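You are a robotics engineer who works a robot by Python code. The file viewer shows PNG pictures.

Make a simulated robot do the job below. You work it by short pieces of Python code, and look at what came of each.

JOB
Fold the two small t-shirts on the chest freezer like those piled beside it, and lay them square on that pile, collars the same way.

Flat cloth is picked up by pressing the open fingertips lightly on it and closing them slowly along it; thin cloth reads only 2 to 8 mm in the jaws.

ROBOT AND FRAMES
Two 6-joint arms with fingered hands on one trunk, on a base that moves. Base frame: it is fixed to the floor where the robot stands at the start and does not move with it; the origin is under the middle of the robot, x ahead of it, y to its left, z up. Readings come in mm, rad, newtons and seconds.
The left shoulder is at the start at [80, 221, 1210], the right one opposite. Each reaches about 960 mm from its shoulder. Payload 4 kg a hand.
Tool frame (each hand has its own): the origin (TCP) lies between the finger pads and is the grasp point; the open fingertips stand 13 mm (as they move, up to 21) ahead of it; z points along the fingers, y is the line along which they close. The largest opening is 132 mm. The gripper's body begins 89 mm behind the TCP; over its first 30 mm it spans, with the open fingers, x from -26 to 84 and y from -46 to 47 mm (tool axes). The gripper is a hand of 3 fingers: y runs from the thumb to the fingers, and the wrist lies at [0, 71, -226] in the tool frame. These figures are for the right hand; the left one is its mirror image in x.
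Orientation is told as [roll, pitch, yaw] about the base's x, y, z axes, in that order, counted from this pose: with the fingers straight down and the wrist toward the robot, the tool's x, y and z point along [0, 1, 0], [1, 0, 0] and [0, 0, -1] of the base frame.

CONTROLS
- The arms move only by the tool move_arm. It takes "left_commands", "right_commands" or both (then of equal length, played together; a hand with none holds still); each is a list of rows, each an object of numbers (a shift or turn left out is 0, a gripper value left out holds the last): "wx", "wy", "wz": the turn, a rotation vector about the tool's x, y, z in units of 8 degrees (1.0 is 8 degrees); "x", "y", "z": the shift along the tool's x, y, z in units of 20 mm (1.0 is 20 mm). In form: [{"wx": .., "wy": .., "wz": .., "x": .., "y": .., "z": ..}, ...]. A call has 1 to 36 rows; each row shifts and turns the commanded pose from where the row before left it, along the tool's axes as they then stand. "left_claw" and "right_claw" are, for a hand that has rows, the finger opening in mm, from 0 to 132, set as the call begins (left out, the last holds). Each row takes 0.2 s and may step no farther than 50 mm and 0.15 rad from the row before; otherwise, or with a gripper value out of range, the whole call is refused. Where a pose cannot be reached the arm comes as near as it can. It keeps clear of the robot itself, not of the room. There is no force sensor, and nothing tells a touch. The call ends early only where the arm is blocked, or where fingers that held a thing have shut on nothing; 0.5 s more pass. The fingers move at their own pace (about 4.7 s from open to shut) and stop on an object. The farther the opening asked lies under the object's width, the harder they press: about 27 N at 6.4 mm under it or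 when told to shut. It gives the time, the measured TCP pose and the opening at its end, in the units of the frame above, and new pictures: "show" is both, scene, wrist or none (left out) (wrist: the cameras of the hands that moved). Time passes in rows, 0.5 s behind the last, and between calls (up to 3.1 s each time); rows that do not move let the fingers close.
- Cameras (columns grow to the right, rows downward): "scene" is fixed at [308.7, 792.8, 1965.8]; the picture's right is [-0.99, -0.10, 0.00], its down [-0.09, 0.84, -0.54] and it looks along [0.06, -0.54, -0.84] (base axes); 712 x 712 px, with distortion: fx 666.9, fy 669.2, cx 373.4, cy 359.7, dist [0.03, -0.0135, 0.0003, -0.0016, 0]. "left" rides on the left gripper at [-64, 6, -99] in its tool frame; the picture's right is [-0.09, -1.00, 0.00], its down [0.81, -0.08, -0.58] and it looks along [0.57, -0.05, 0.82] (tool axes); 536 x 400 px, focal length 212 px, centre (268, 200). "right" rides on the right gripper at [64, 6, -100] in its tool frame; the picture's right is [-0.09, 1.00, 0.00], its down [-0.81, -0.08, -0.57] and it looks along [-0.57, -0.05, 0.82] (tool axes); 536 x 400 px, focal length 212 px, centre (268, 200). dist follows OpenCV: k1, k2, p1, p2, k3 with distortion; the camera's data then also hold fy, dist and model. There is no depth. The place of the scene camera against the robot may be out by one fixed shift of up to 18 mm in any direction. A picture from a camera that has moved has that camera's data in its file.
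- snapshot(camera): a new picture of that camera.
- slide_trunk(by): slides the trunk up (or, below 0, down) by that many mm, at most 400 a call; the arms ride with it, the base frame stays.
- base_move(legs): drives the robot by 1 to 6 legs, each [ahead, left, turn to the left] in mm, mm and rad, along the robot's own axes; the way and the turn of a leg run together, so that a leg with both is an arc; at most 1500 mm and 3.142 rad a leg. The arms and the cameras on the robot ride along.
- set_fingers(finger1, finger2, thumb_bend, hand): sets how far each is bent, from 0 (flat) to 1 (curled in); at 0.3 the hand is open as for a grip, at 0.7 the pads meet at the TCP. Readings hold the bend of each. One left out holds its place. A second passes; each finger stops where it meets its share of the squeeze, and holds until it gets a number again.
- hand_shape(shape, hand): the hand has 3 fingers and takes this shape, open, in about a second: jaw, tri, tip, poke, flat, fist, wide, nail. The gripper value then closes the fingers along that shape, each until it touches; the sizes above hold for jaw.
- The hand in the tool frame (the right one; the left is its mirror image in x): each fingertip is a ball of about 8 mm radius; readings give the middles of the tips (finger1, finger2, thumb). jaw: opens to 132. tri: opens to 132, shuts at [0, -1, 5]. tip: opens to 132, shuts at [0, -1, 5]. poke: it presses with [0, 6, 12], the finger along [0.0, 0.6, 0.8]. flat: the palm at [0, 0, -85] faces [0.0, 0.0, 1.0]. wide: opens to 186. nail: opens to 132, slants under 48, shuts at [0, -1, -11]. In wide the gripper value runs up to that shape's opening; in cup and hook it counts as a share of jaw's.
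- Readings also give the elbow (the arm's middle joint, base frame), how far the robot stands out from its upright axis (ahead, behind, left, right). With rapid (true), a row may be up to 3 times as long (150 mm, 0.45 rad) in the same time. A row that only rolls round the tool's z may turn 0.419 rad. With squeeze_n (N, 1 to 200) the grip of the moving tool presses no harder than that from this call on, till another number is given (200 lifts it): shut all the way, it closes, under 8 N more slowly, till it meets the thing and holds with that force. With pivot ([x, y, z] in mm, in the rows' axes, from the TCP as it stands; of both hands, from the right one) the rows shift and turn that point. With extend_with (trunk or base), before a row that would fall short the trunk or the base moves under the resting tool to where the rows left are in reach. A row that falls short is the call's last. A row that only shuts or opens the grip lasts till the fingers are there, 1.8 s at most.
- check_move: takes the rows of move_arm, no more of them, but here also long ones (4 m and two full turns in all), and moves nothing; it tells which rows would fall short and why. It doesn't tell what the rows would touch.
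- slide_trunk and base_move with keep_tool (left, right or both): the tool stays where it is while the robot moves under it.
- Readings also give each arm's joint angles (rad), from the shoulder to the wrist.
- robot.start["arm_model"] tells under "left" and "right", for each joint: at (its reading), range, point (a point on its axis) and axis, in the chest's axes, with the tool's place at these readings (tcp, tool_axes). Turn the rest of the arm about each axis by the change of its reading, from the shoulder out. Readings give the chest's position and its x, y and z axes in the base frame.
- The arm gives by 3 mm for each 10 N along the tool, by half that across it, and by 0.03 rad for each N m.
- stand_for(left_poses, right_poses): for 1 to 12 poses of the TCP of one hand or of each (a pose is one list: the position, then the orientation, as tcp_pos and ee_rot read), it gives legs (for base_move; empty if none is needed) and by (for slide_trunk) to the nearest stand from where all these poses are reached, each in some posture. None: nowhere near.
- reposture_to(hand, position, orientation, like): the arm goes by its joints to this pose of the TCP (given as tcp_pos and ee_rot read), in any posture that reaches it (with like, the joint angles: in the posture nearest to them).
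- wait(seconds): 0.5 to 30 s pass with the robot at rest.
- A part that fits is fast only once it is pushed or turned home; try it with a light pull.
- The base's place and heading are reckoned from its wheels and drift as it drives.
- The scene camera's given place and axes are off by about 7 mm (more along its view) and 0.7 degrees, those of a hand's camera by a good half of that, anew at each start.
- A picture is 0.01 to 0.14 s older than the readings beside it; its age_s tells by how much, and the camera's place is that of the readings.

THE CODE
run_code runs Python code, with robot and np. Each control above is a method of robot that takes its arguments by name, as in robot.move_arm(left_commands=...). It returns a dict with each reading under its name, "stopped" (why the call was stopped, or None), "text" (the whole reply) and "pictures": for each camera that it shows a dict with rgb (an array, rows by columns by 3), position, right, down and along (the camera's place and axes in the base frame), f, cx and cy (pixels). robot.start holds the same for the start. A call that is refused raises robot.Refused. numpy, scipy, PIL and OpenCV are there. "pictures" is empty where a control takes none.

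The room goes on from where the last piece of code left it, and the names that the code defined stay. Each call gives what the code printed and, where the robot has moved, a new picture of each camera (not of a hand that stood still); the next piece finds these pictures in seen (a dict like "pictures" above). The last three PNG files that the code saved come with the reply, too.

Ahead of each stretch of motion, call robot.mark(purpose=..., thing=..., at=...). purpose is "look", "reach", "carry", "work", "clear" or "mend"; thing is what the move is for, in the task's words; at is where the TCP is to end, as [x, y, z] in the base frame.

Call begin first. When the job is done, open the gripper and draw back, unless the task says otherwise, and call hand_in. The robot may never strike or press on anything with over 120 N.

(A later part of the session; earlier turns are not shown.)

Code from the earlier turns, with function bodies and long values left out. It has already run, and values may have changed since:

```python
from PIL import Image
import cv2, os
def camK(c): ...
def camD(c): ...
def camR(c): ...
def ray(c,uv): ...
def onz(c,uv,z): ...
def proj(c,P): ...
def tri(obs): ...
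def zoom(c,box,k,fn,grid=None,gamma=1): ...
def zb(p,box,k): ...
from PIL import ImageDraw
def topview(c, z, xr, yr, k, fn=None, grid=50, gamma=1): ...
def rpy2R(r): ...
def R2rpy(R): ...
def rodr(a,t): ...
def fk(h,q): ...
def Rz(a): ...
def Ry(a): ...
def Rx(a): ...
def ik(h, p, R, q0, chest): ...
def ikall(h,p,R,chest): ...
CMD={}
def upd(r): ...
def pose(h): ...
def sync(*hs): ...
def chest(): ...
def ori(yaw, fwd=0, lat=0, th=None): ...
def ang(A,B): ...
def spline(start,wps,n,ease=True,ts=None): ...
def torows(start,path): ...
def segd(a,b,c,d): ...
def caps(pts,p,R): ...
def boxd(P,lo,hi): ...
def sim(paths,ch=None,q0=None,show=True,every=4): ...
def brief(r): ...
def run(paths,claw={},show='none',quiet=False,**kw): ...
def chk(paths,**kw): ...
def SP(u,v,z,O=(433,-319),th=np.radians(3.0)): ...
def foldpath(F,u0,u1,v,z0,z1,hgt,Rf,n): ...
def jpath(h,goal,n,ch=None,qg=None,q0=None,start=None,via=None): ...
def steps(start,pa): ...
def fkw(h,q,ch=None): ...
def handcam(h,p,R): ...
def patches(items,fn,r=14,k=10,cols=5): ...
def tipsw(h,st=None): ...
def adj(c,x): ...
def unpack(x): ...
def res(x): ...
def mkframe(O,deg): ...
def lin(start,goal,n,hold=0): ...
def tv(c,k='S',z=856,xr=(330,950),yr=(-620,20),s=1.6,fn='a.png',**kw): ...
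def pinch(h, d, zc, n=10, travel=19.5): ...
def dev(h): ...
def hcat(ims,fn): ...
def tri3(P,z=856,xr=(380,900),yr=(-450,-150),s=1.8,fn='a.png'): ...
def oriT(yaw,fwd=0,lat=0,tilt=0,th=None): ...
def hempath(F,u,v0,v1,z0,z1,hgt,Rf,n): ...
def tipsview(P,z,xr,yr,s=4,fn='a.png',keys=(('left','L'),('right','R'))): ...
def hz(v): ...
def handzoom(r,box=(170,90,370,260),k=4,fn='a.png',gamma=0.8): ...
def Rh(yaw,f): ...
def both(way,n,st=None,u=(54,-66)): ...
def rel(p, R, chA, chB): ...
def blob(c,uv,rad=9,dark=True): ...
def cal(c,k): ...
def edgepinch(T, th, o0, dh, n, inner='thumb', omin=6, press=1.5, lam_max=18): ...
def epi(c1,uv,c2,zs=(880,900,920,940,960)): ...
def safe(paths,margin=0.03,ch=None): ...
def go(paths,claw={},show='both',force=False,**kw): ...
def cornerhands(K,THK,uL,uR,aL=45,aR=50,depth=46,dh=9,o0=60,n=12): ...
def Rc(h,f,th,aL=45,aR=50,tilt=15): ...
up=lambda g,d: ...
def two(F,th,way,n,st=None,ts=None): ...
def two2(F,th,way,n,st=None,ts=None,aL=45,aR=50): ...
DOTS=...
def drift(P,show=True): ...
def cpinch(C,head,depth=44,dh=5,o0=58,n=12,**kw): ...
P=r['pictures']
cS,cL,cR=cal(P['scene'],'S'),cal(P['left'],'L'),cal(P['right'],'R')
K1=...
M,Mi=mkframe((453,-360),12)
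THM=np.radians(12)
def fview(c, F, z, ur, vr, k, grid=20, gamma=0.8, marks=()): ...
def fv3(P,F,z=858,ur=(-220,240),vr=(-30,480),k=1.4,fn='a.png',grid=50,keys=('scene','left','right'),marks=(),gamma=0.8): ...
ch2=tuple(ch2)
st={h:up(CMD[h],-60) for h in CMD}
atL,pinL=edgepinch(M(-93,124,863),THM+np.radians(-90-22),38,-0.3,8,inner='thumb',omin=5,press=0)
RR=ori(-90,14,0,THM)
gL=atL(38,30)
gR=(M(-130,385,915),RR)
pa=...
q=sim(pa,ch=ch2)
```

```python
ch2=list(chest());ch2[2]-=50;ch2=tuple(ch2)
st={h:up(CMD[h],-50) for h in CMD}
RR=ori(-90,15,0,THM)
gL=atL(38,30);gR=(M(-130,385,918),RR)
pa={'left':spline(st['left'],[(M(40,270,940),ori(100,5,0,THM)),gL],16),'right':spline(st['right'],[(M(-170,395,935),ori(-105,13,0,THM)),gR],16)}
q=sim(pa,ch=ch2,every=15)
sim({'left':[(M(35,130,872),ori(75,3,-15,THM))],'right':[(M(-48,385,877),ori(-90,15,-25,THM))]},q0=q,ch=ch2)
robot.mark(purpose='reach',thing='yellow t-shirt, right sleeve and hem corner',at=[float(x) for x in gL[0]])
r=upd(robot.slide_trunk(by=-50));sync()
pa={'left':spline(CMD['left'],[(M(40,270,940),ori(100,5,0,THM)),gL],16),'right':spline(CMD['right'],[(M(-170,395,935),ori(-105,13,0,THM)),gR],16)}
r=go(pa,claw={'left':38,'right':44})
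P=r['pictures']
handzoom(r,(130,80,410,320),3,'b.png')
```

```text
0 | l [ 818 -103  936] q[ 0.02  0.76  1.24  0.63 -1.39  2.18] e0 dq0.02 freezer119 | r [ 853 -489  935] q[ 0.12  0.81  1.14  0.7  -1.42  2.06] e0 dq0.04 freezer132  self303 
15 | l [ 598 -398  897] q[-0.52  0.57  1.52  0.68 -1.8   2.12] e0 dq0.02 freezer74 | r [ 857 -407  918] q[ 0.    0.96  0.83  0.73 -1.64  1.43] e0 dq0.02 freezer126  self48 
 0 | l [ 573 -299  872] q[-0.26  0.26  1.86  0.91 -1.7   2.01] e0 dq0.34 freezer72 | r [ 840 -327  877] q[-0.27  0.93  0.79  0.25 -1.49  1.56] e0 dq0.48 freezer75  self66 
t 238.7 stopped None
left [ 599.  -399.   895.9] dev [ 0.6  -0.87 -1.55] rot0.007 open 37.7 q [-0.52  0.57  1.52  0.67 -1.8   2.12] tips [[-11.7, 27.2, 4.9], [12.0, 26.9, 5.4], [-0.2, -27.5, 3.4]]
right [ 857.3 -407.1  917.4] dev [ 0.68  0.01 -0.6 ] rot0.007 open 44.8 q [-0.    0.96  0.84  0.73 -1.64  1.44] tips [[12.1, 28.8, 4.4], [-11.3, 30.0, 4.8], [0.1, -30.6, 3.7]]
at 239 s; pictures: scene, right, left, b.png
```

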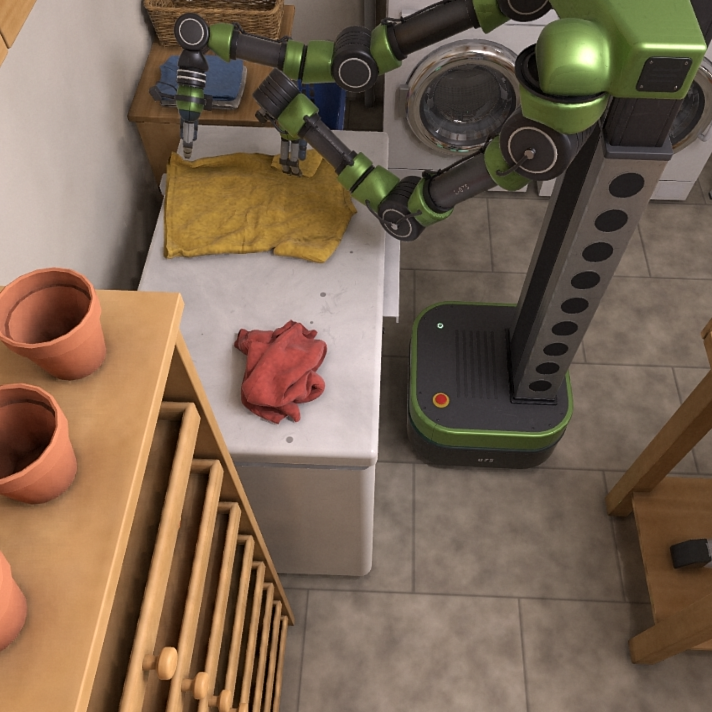

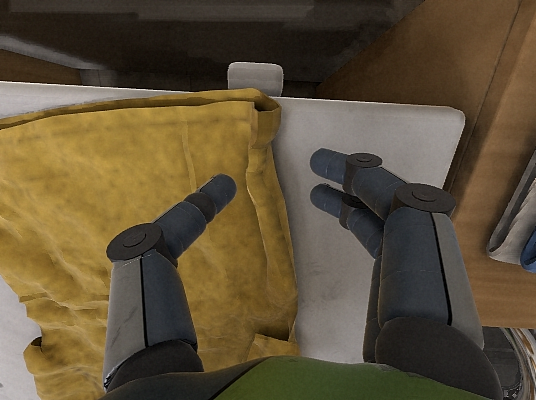

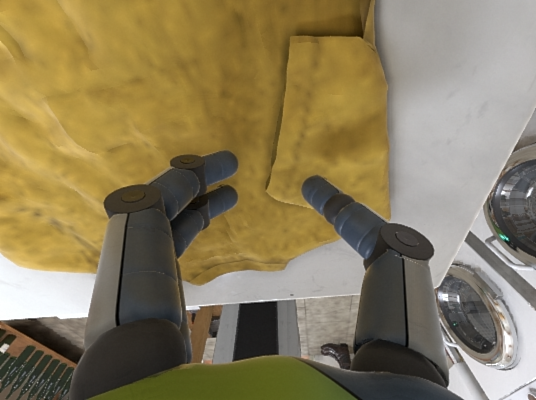

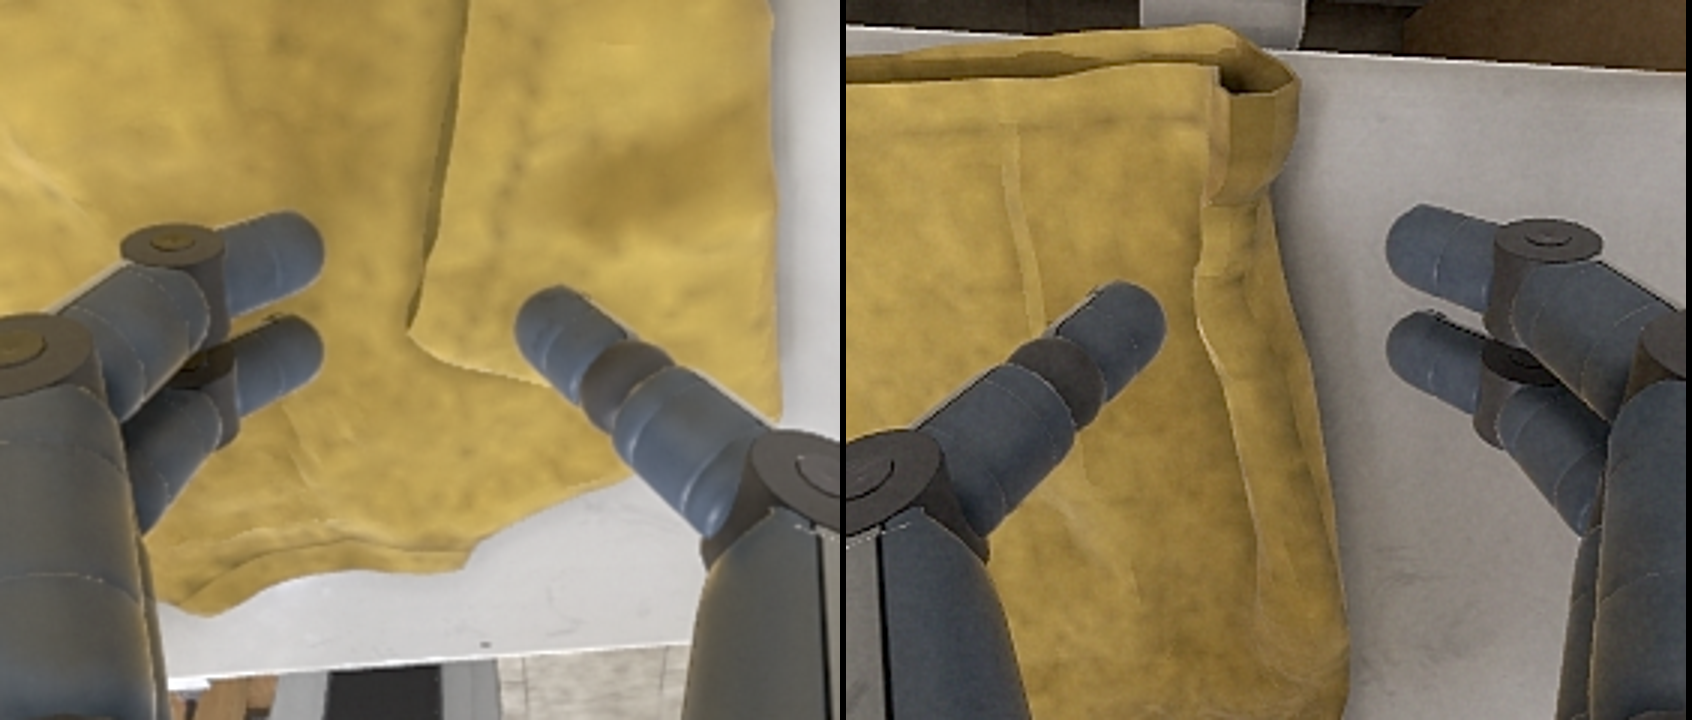

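```python
cR0,cL0=cR,cL
cS,cL,cR=cal(P['scene'],'S'),cal(P['left'],'L'),cal(P['right'],'R')
for n,o in {'hem inner corner':[(cR0,(190,154)),(cR,(252.5,104))],'dent':[(cR0,(209,172)),(cR,(252,148))],'top':[(cR0,(186,147)),(cR,(254,88))],'cufftop':[(cL0,(282,337.5)),(cL,(266.5,191)),(cR0,(329,318))],'cuffbot':[(cL,(290,36)),(cR0,(311,276)),(cR,(255,334))],'neckR':[(cL,(286,269)),(cS,(352,180))],'neckL':[(cL,(198,285)),(cS,(356.5,210)),(cL0,(207,361))]}.items():
    p,e=tri(o);print(n,Mi(p),p[2],np.round(e,1))
def tipsat(g,o): return g[0]+np.array([[12,o/2+8,5],[-12,o/2+8,5],[0,-o/2-8.5,4]])@g[1].T
a=fview(cL,M,861,(-170,70),(-20,230),3,marks=tipsat(atL(38,0),38));b=fview(cR,M,870,(-200,-20),(220,470),3,marks=tipsat((M(-130,385,878),RR),44))
hcat([a,b],'a.png')
fview(cS,M,858,(-220,240),(-30,480),2,50).save('b.png')
```

```text
hem inner corner [-120.63  433.8 ] 872.4248182109619 [0.3 0.3]
dent [-116.65  404.39] 868.8314413550413 [1.1 1.1]
top [-122.44  443.28] 869.3996864451392 [0.4 0.4]
cufftop [-56.82 114.12] 861.3928068119776 [1.9 2.3 2.4]
cuffbot [-96.56 201.98] 865.111007921839 [1.9 0.7 1.5]
neckR [-47.17   9.92] 854.1082125722236 [3.1 3.1]
neckL [55.76  9.91] 856.7900607940056 [0.7 1.6 1.2]
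at 239 s; pictures: a.png, b.png
```

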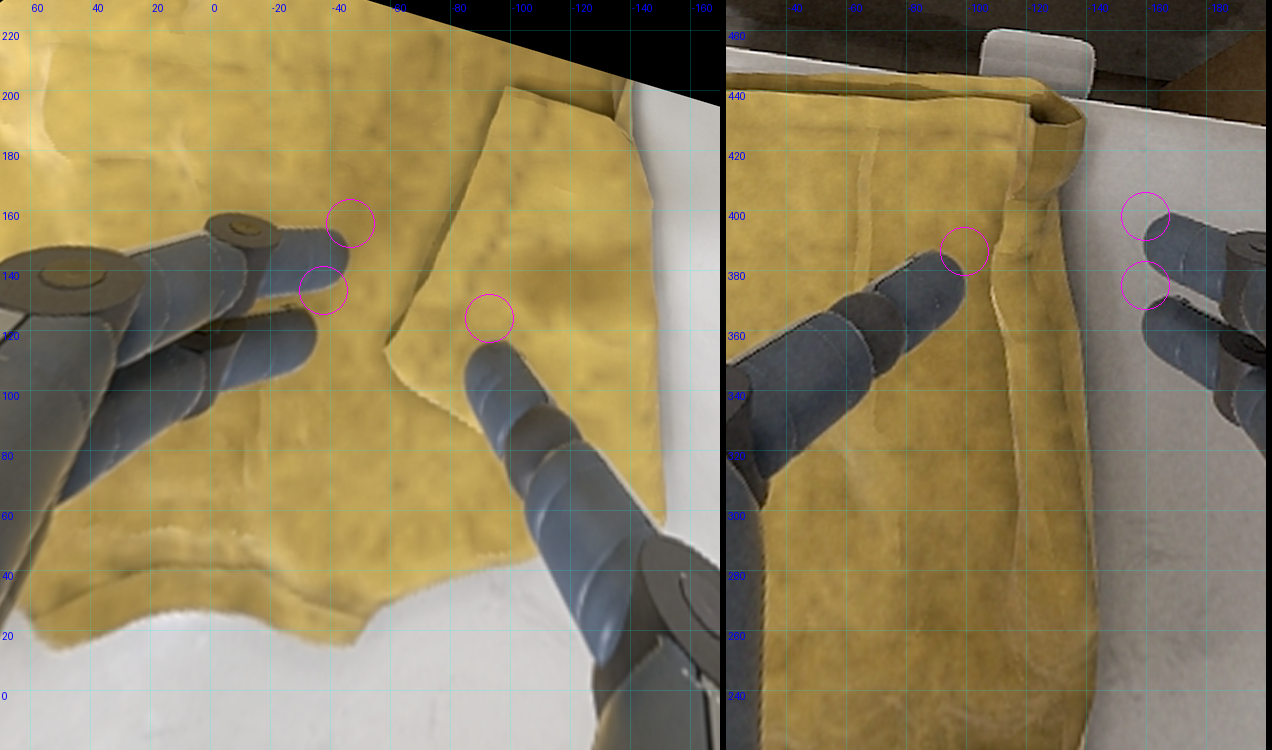

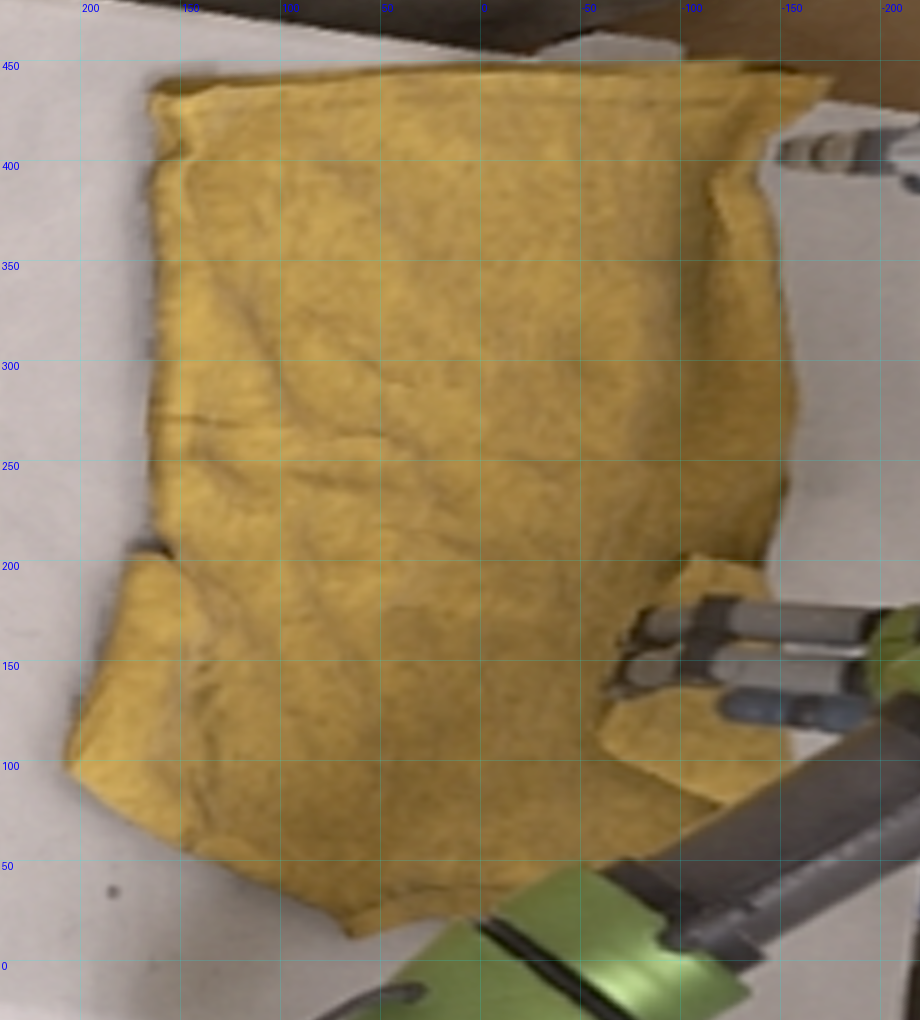

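```python
RR=ori(-90,22,0,THM);gR=(M(-129,417,880),RR)
atL,pinL=edgepinch(M(-93,125,863.6),THM+np.radians(-90-22),38,-0.3,8,inner='thumb',omin=5,press=0)
pa={'left':spline(CMD['left'],[atL(38,0)],5),'right':spline(CMD['right'],[(M(-129,410,905),ori(-90,20,0,THM)),gR],5)}
sim(pa)
r=go(pa)
P=r['pictures']
handzoom(r,(130,80,410,320),3,'b.png')
```

```text
0 | l [ 599 -398  893] q[-0.52  0.57  1.51  0.68 -1.79  2.11] e0 dq0.01 freezer74 | r [ 866 -405  916] q[ 0.    0.98  0.78  0.73 -1.6   1.4 ] e0 dq0.06 freezer123  self51 
 4 | l [ 599 -398  868] q[-0.52  0.54  1.48  0.67 -1.74  2.07] e0 dq0.01 freezer70 | r [ 888 -399  880] q[-0.    0.99  0.64  0.75 -1.43  1.25] e0 dq0.02 freezer84  self56 
t 240.3 stopped None
left [ 599.6 -398.2  867.6] dev [ 0.22 -0.28 -0.45] rot0.006 open 37.7 q [-0.52  0.54  1.49  0.67 -1.75  2.08] tips [[-11.7, 27.2, 4.9], [12.0, 26.9, 5.4], [-0.2, -27.5, 3.4]]
right [ 888.6 -399.8  879.4] dev [ 0.89 -0.32 -0.6 ] rot0.006 open 44.8 q [-0.01  0.99  0.66  0.75 -1.43  1.25] tips [[12.1, 28.8, 4.4], [-11.3, 30.0, 4.8], [0.1, -30.6, 3.7]]
at 240 s; pictures: scene, right, left, b.png
```

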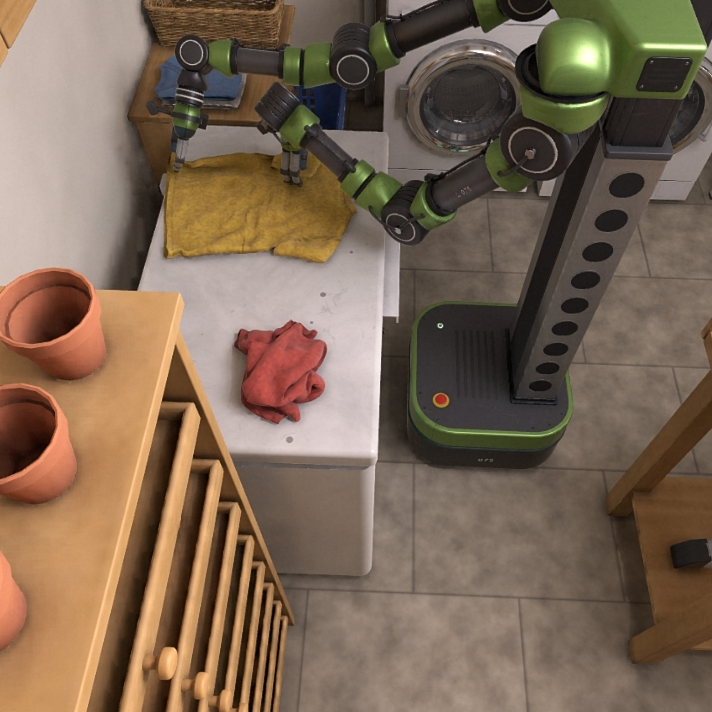

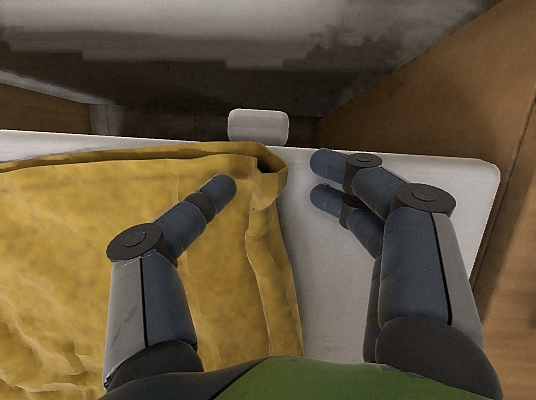

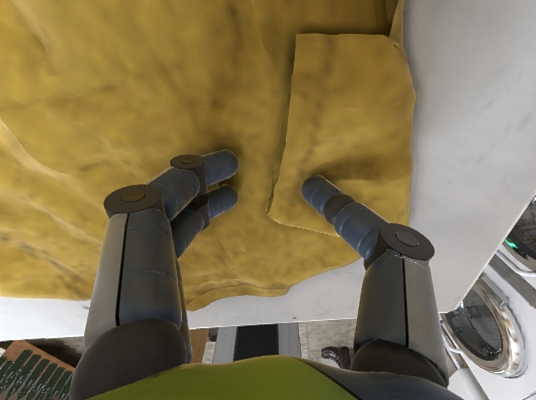

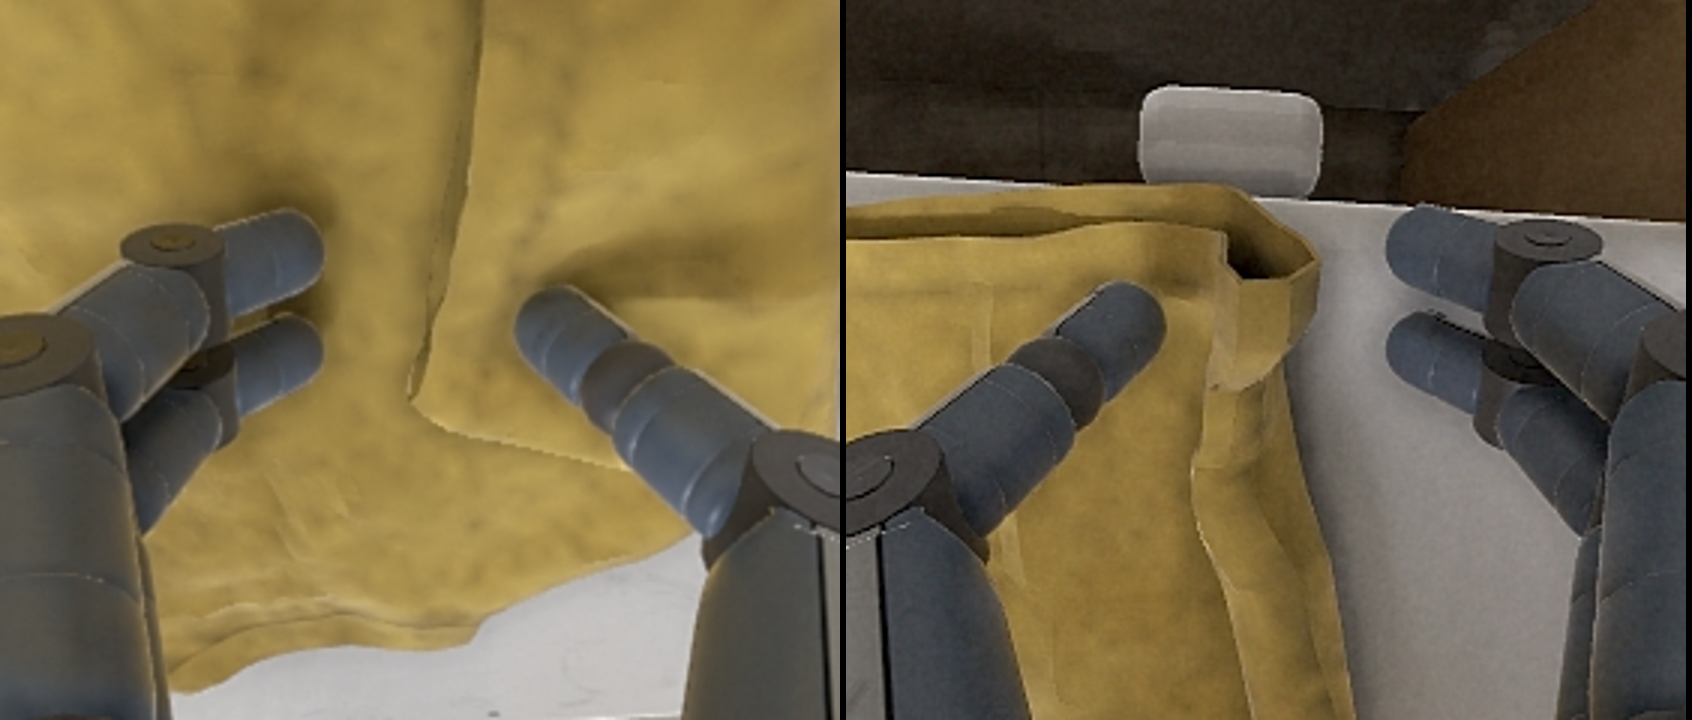

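```python
gR=(M(-128,420,879),RR)
pl=[up(g,min(1.5,0.4*i)) for i,g in enumerate(pinL)]
pl+= [pl[-1]]
pa={'left':pl,'right':spline(CMD['right'],[gR],2)+[gR]*7}
lift={'left':spline(pl[-1],[(pl[-1][0]+M(6,0,22)-M(0,0,0),pl[-1][1])],4),'right':spline(gR,[(M(-122,420,890),RR)],4)}
r=go({h:pa[h]+lift[h] for h in pa},claw={'left':0,'right':0})
P=r['pictures']
handzoom(r,(130,60,430,320),2.8,'b.png')
print(Mi(CMD['left'][0]))
```

```text
t 246.5 stopped None
left [ 595.5 -408.3  889.6] dev [ 0.24  0.04 -1.95] rot0.009 open 0.0 q [-0.54  0.57  1.51  0.66 -1.78  2.13] tips [[-11.1, 4.2, 5.3], [12.0, 3.2, 6.0], [-0.3, -6.8, 3.7]]
right [ 890.4 -392.3  888.9] dev [ 1.21 -0.29 -1.1 ] rot0.006 open 0.0 q [-0.02  1.    0.67  0.74 -1.44  1.28] tips [[11.8, 3.6, 6.7], [-12.0, 7.1, 5.5], [0.2, -6.3, 4.8]]
[-76.86 129.1 ]
at 247 s; pictures: scene, right, left, b.png
```

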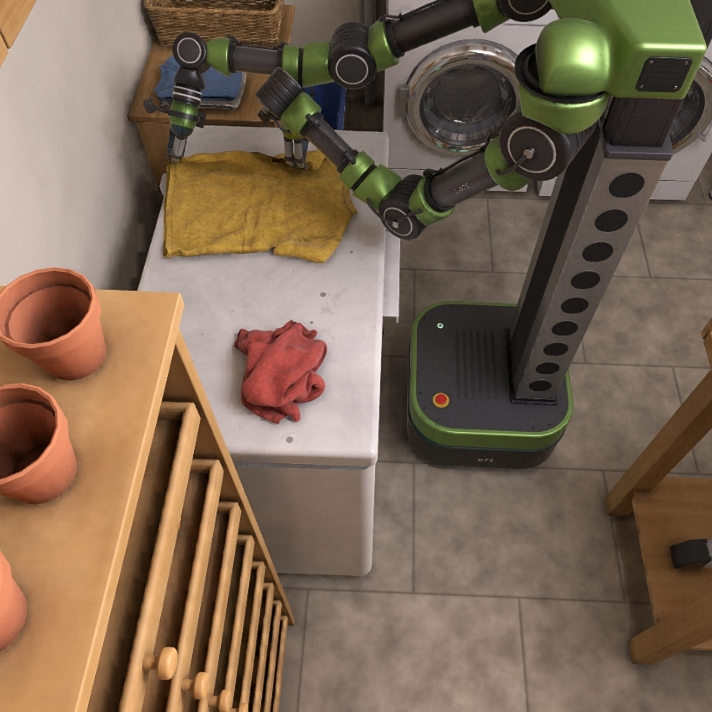

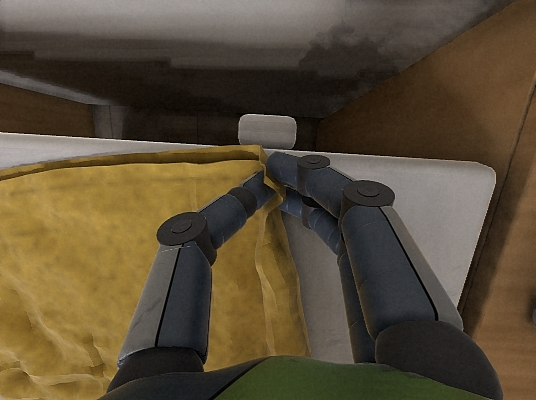

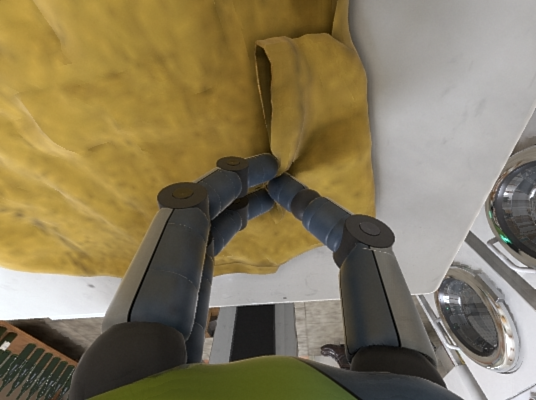

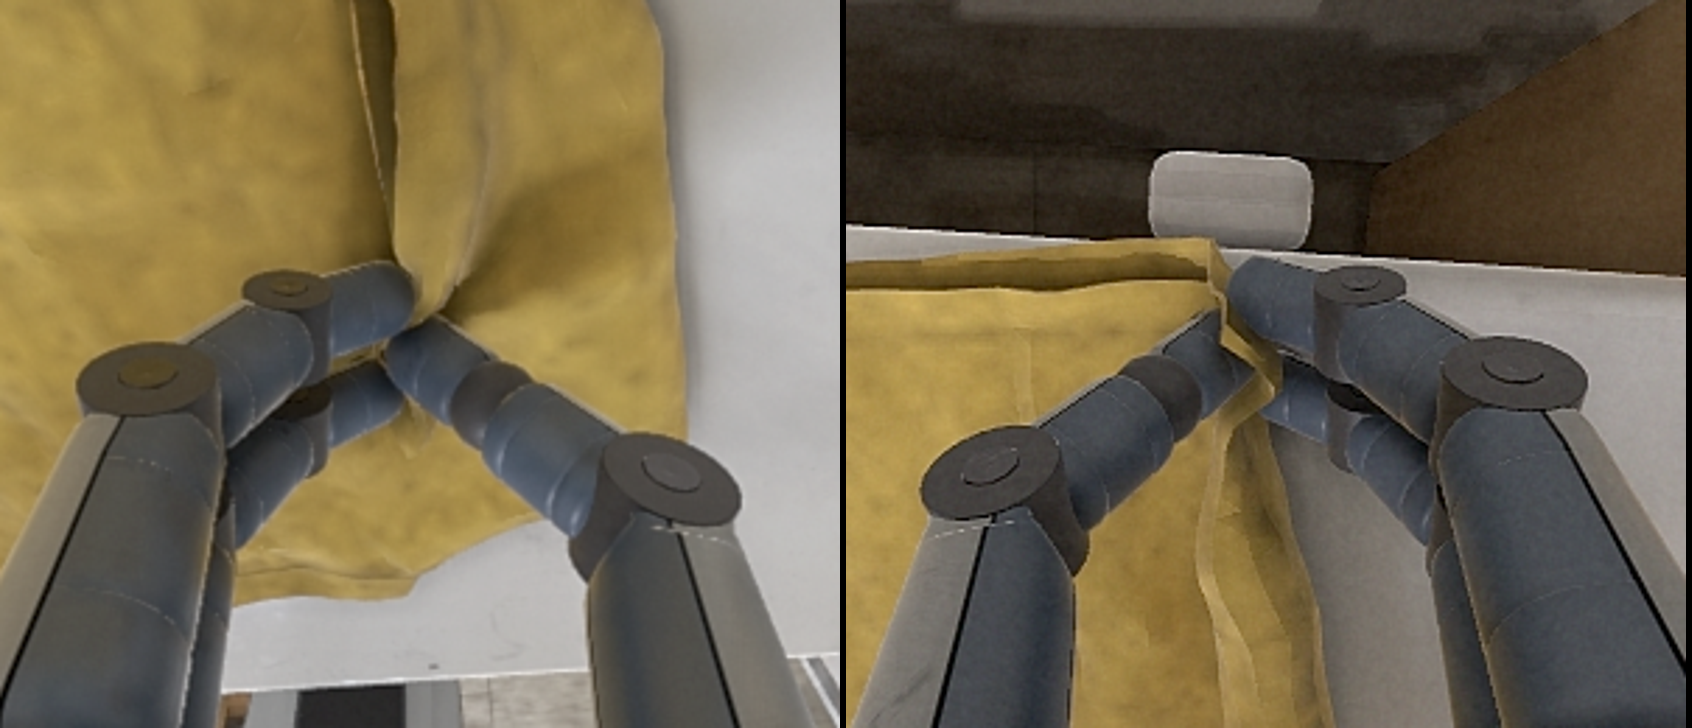

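```python
wl=[(M(-55,129,912),ori(70,1,-4,THM)),(M(-15,129,917),ori(73,2,-9,THM)),(M(18,129,900),ori(75,3,-13,THM)),(M(36,129,880),ori(76,3,-15,THM))]
wr=[(M(-107,420,902),ori(-90,22,-6,THM)),(M(-83,420,903),ori(-90,22,-14,THM)),(M(-63,420,892),ori(-90,22,-21,THM)),(M(-52,420,880),ori(-90,22,-25,THM))]
ts=[0.25,0.55,0.82,1]
pa={'left':spline(CMD['left'],wl,14,ts=ts),'right':spline(CMD['right'],wr,14,ts=ts)}
sim(pa,every=6)
robot.mark(purpose='work',thing='fold the right side of the yellow t-shirt',at=[float(x) for x in wl[-1][0]])
r=go(pa)
P=r['pictures']
fv3(P,M,z=860,ur=(-170,230),vr=(-30,480),k=1.55)
```

```text
0 | l [ 595 -405  896] q[-0.53  0.56  1.53  0.68 -1.78  2.13] e0 dq0.02 freezer73 | r [ 889 -390  893] q[-0.02  0.99  0.67  0.73 -1.44  1.28] e0 dq0.01 freezer97  self32 
 6 | l [ 584 -354  917] q[-0.41  0.43  1.78  0.8  -1.79  2.16] e0 dq0.05 freezer59 | r [ 882 -358  903] q[-0.14  0.97  0.78  0.5  -1.44  1.39] e0 dq0.05 freezer104  self37 
12 | l [ 573 -302  885] q[-0.27  0.27  1.88  0.9  -1.71  2.06] e0 dq0.02 freezer70 | r [ 875 -326  883] q[-0.25  0.98  0.7   0.28 -1.35  1.44] e0 dq0.02 freezer78  self67 
13 | l [ 572 -298  880] q[-0.26  0.26  1.88  0.91 -1.7   2.04] e0 dq0.01 freezer72 | r [ 875 -324  880] q[-0.26  0.98  0.68  0.26 -1.34  1.45] e0 dq0.02 freezer74  self71 
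t 250.8 stopped None
left [ 572.  -298.4  878.3] dev [ 0.3  -0.43 -1.7 ] rot0.003 open 0.0 q [-0.26  0.26  1.88  0.9  -1.7   2.05] tips [[-11.1, 4.2, 5.3], [12.0, 3.2, 6.0], [-0.3, -6.8, 3.7]]
right [ 875.3 -323.9  879.6] dev [ 0.67 -0.36 -0.4 ] rot0.005 open 0.0 q [-0.26  0.98  0.7   0.26 -1.35  1.45] tips [[12.2, 3.8, 5.5], [-12.0, 7.1, 5.5], [0.4, -4.9, 4.5]]
at 251 s; pictures: scene, right, left, a.png
```

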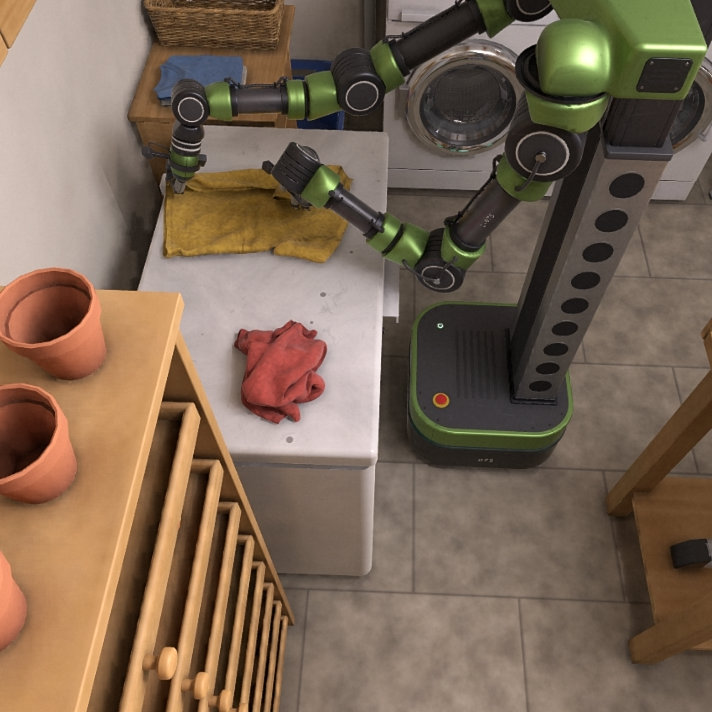

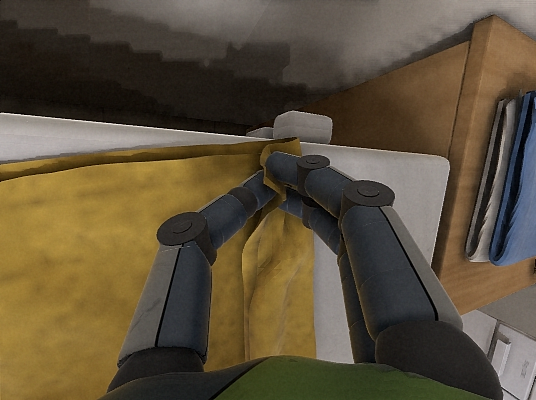

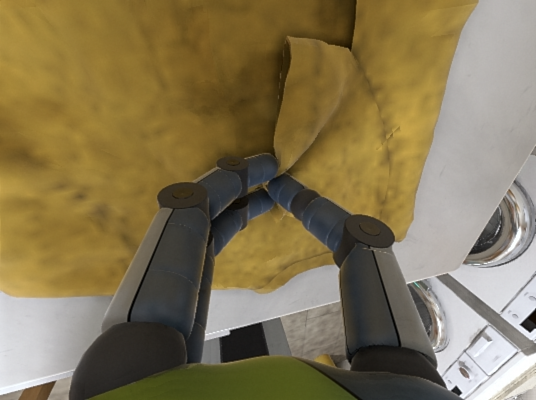

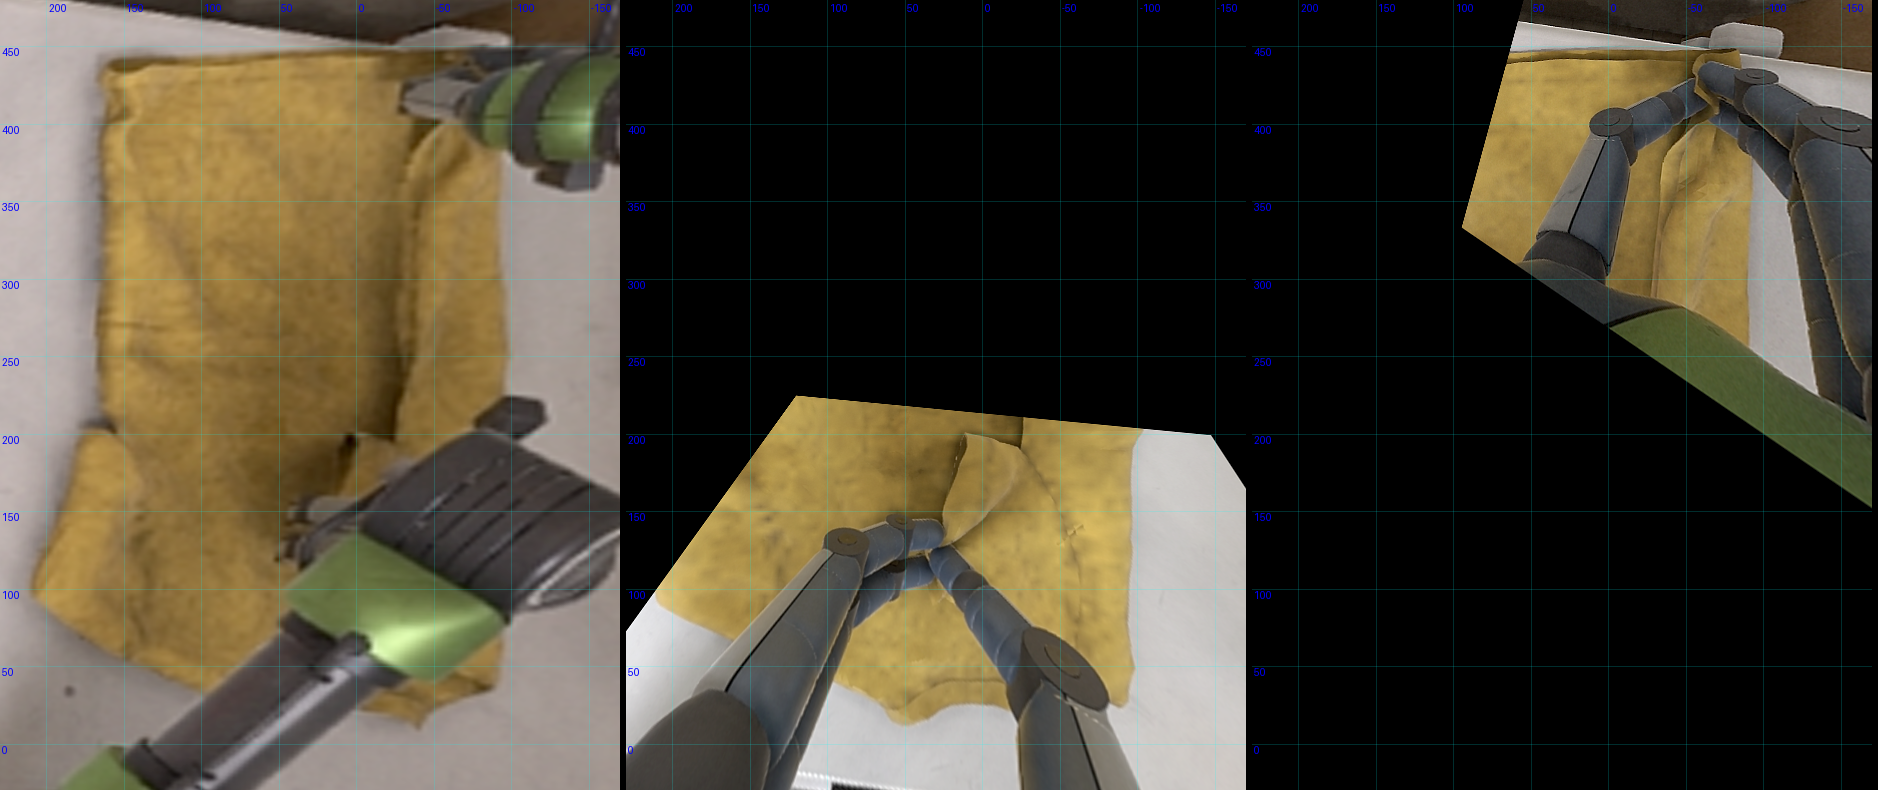

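```python
RL=ori(78,3,-15,THM);RR=ori(-90,22,-25,THM)
p0={'left':spline(CMD['left'],[(M(48,129,879),RL)],3),'right':spline(CMD['right'],[(M(-50,420,879),RR)],3)}
r=go(p0,show='none',quiet=True)
wl=[(M(62,130,877),RL),(M(100,133,876),ori(82,3,-10,THM)),(M(125,138,876),ori(85,3,-6,THM)),(M(150,150,915),ori(90,3,0,THM))]
wr=[(M(-36,420,879),RR),(M(5,420,879),ori(-90,21,-18,THM)),(M(25,418,881),ori(-90,20,-14,THM)),(M(25,400,925),ori(-90,18,-5,THM))]
ts=[0.33,0.62,0.78,1]
pa={'left':spline(CMD['left'],wl,15,ts=ts,ease=False),'right':spline(CMD['right'],wr,15,ts=ts,ease=False)}
sim(pa,every=7)
robot.mark(purpose='clear',thing='right side fold of the yellow t-shirt',at=[float(x) for x in wl[-1][0]])
r=go(pa,claw={'left':32,'right':32})
P=r['pictures']
fv3(P,M,z=860,ur=(-170,230),vr=(-30,480),k=1.55)
```

```text
0 | l [ 569 -285  879] q[-0.24  0.24  1.9   0.91 -1.7   2.06] e0 dq0.01 freezer76 | r [ 874 -321  879] q[-0.26  0.99  0.67  0.26 -1.34  1.45] e0 dq0.02 freezer73  self79 
 7 | l [ 563 -248  876] q[-0.18  0.22  1.94  0.88 -1.76  2.08] e0 dq0.02 freezer79 | r [ 866 -281  879] q[-0.29  1.02  0.61  0.34 -1.3   1.48] e0 dq0.03 freezer77  self96 
14 | l [ 569 -182  915] q[-0.13  0.31  2.01  0.71 -1.94  2.23] e0 dq0.05 freezer61 | r [ 839 -252  925] q[-0.26  0.97  0.84  0.58 -1.47  1.59] e0 dq0.09 freezer131  self126 
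t 259.4 stopped None
left [ 568.8 -181.9  913.4] dev [ 0.26  0.19 -1.6 ] rot0.006 open 31.4 q [-0.13  0.3   2.02  0.7  -1.94  2.23] tips [[-12.4, 24.4, 5.0], [12.3, 24.2, 6.0], [-0.4, -25.6, 4.2]]
right [ 839.8 -252.5  924. ] dev [ 0.74 -0.12 -1.  ] rot0.004 open 32.6 q [-0.26  0.97  0.85  0.58 -1.48  1.59] tips [[12.4, 24.3, 4.5], [-12.6, 24.1, 5.3], [0.5, -25.3, 4.4]]
at 259 s; pictures: scene, right, left, a.png
```

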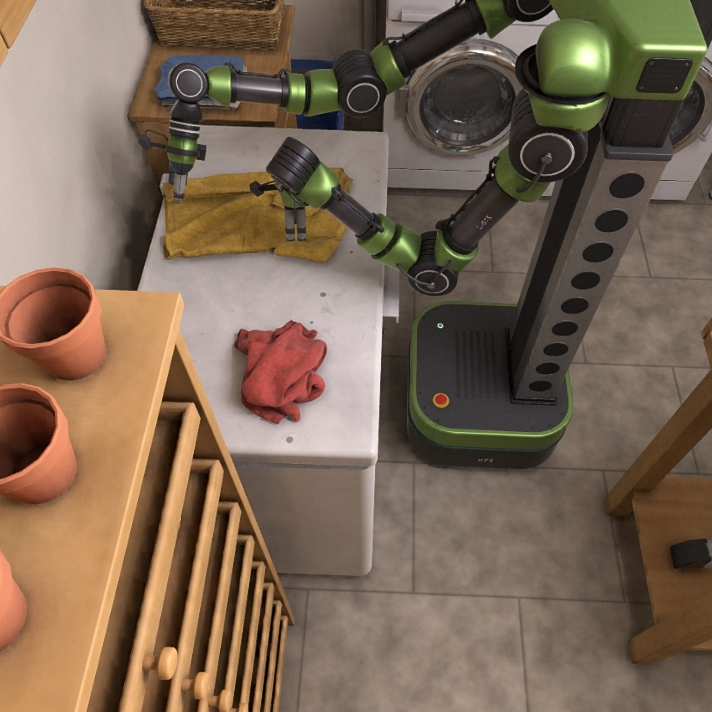

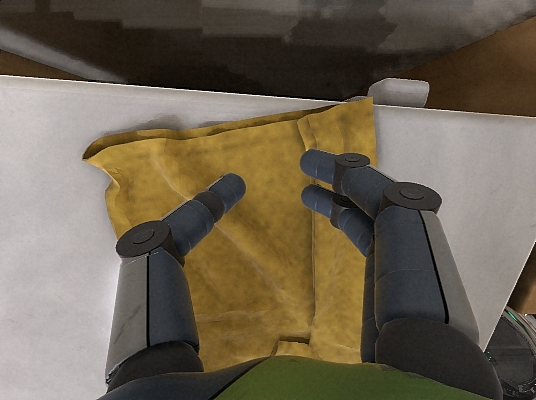

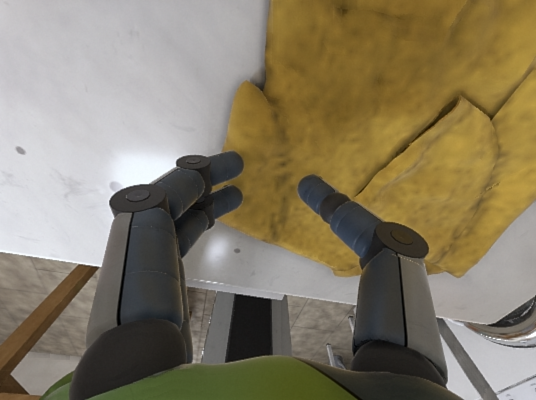

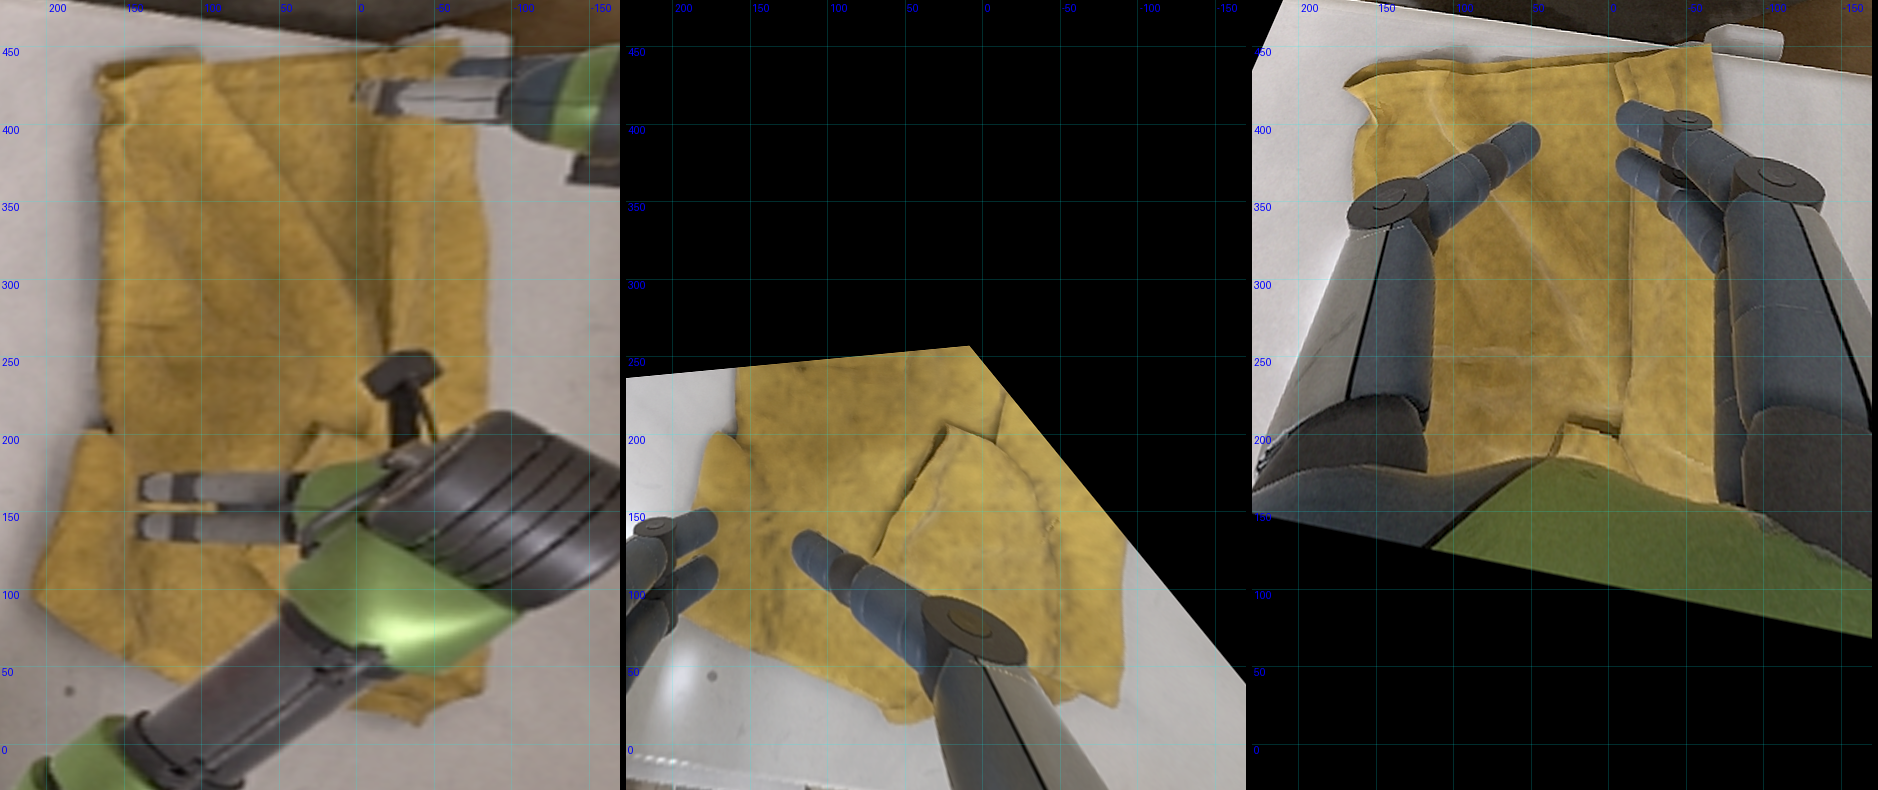

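```python
atL,pinL=edgepinch(M(126,412,861.5),THM+np.radians(-90),46,2.5,9,inner='thumb',omin=5,press=0.5)
atR,pinR=edgepinch(M(163,116,863.5),THM+np.radians(-90-10),46,4.5,9,inner='finger',omin=5,press=0.5)
def leanf(g,deg,th=None):
    th=THM if th is None else th
    return (g[0],Rz(th)@Ry(-np.radians(deg))@Rz(-th)@g[1])
gL=leanf(atL(46,32),6);gR=atR(46,32)
pa={'left':spline(CMD['left'],[(M(205,250,935),ori(90,6,0,THM)),(M(180,380,925),ori(90,8,0,THM)),gL],18,ts=[0.35,0.72,1]),'right':spline(CMD['right'],[(M(-10,260,940),ori(-92,8,0,THM)),(M(90,140,935),ori(-97,3,0,THM)),gR],18,ts=[0.35,0.72,1])}
q=sim(pa,every=3)
q=sim({'left':[leanf(atL(46,0),6)],'right':[atR(46,0)]},q0=q)
q=sim({'left':[(M(66,412,877),ori(90,12,25,THM))],'right':[(M(14,120,879),ori(-95,3,25,THM))]},q0=q)
print(safe(pa));chk(pa)
```

```text
0 | l [ 575 -172  918] q[-0.11  0.32  2.    0.72 -1.95  2.21] e0 dq0.02 freezer59 | r [ 827 -263  927] q[-0.24  0.92  0.94  0.59 -1.53  1.62] e0 dq0.09 freezer134  self136 
 3 | l [ 606 -133  929] q[-0.02  0.4   1.92  0.75 -1.97  2.14] e0 dq0.04 freezer52 | r [ 776 -299  935] q[-0.2   0.78  1.24  0.65 -1.72  1.75] e0 dq0.10 freezer124  self129 
 6 | l [ 658 -107  935] q[ 0.02  0.51  1.75  0.74 -1.94  2.05] e0 dq0.07 freezer58 | r [ 706 -316  940] q[-0.18  0.64  1.51  0.73 -1.87  1.92] e0 dq0.09 freezer86  self118 
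 9 | l [ 741 -105  931] q[ 0.01  0.69  1.4   0.69 -1.8   1.93] e0 dq0.13 freezer98 | r [ 618 -282  938] q[-0.29  0.49  1.79  0.71 -1.91  2.14] e0 dq0.08 freezer58  self117 
12 | l [ 797 -106  922] q[ 0.01  0.84  1.1   0.68 -1.66  1.83] e0 dq0.08 freezer133 | r [ 561 -228  932] q[-0.44  0.44  1.87  0.64 -1.88  2.31] e0 dq0.05 freezer61  self87 
15 | l [ 819 -115  906] q[ 0.    0.92  0.89  0.7  -1.57  1.76] e0 dq0.06 freezer117 | r [ 537 -173  911] q[-0.58  0.45  1.78  0.53 -1.79  2.4 ] e0 dq0.04 freezer69  self38 
17 | l [ 823 -120  897] q[-0.    0.94  0.82  0.71 -1.53  1.74] e0 dq0.03 freezer108 | r [ 531 -145  898] q[-0.64  0.48  1.7   0.49 -1.74  2.42] e0 dq0.04 freezer73  self16 
 0 | l [ 823 -120  865] q[-0.    0.93  0.74  0.72 -1.47  1.68] e0 dq0.08 freezer76 | r [ 531 -145  866] q[-0.64  0.44  1.66  0.48 -1.67  2.39] e0 dq0.07 freezer73  self26 
 0 | l [ 842 -210  877] q[-0.29  1.22  0.21  0.19 -1.17  1.85] e3 dq0.53 freezer77 | r [ 567 -321  879] q[-0.04  0.23  1.83  1.18 -1.77  2.01] e0 dq0.70 freezer71  self148 !!
True
every row is in reach
left fingertips at the last pose, as now bent (base frame): [[831.0, -94.0, 891.0], [808.0, -99.0, 888.0], [829.0, -146.0, 893.0]]
right fingertips at the last pose, as now bent (base frame): [[545.0, -168.0, 895.0], [521.0, -169.0, 895.0], [532.0, -120.0, 892.0]]
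at 259 s; pictures: scene
```

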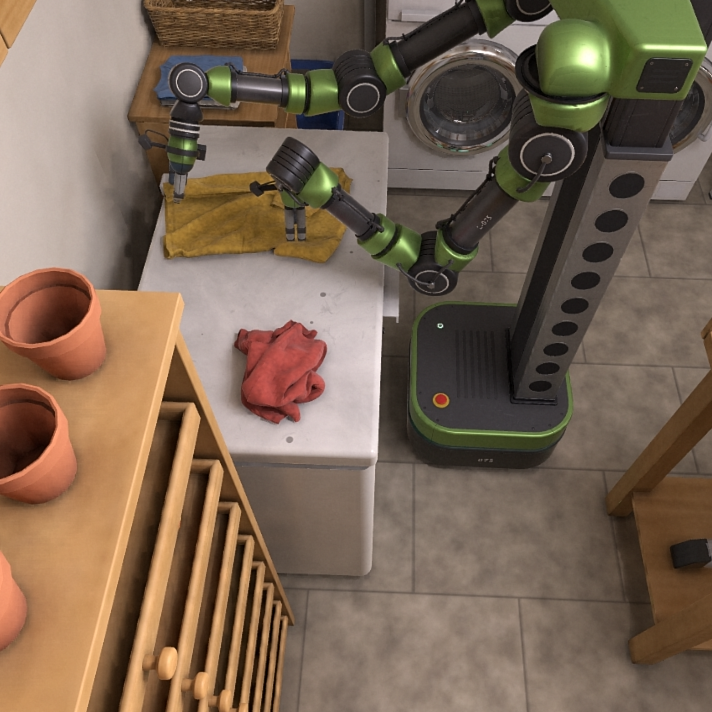

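```python
robot.mark(purpose='reach',thing='yellow t-shirt, left sleeve and hem corner',at=[float(x) for x in gL[0]])
r=go(pa,claw={'left':46,'right':46})
P=r['pictures'];cS,cL,cR=cal(P['scene'],'S'),cal(P['left'],'L'),cal(P['right'],'R')
a=fview(cL,M,860,(20,230),(280,480),3.5,marks=tipsat(leanf(atL(46,0),6),46));b=fview(cR,M,862,(40,250),(20,220),3.5,marks=tipsat(atR(46,0),46))
hcat([a,b],'a.png');print(drift(P))
```

```text
t 264.2 stopped None
left [ 823.9 -119.6  895.2] dev [ 0.68  0.54 -1.35] rot0.004 open 45.1 q [ 0.    0.93  0.85  0.71 -1.54  1.75] tips [[-11.7, 31.0, 4.6], [12.3, 31.1, 6.1], [-0.4, -32.8, 4.9]]
right [ 532.6 -144.   897.9] dev [ 1.13  0.67 -0.54] rot0.005 open 45.5 q [-0.64  0.48  1.7   0.49 -1.74  2.42] tips [[12.0, 31.2, 6.1], [-12.5, 30.9, 4.8], [0.5, -32.5, 4.2]]
None
at 264 s; pictures: scene, right, left, a.png
```

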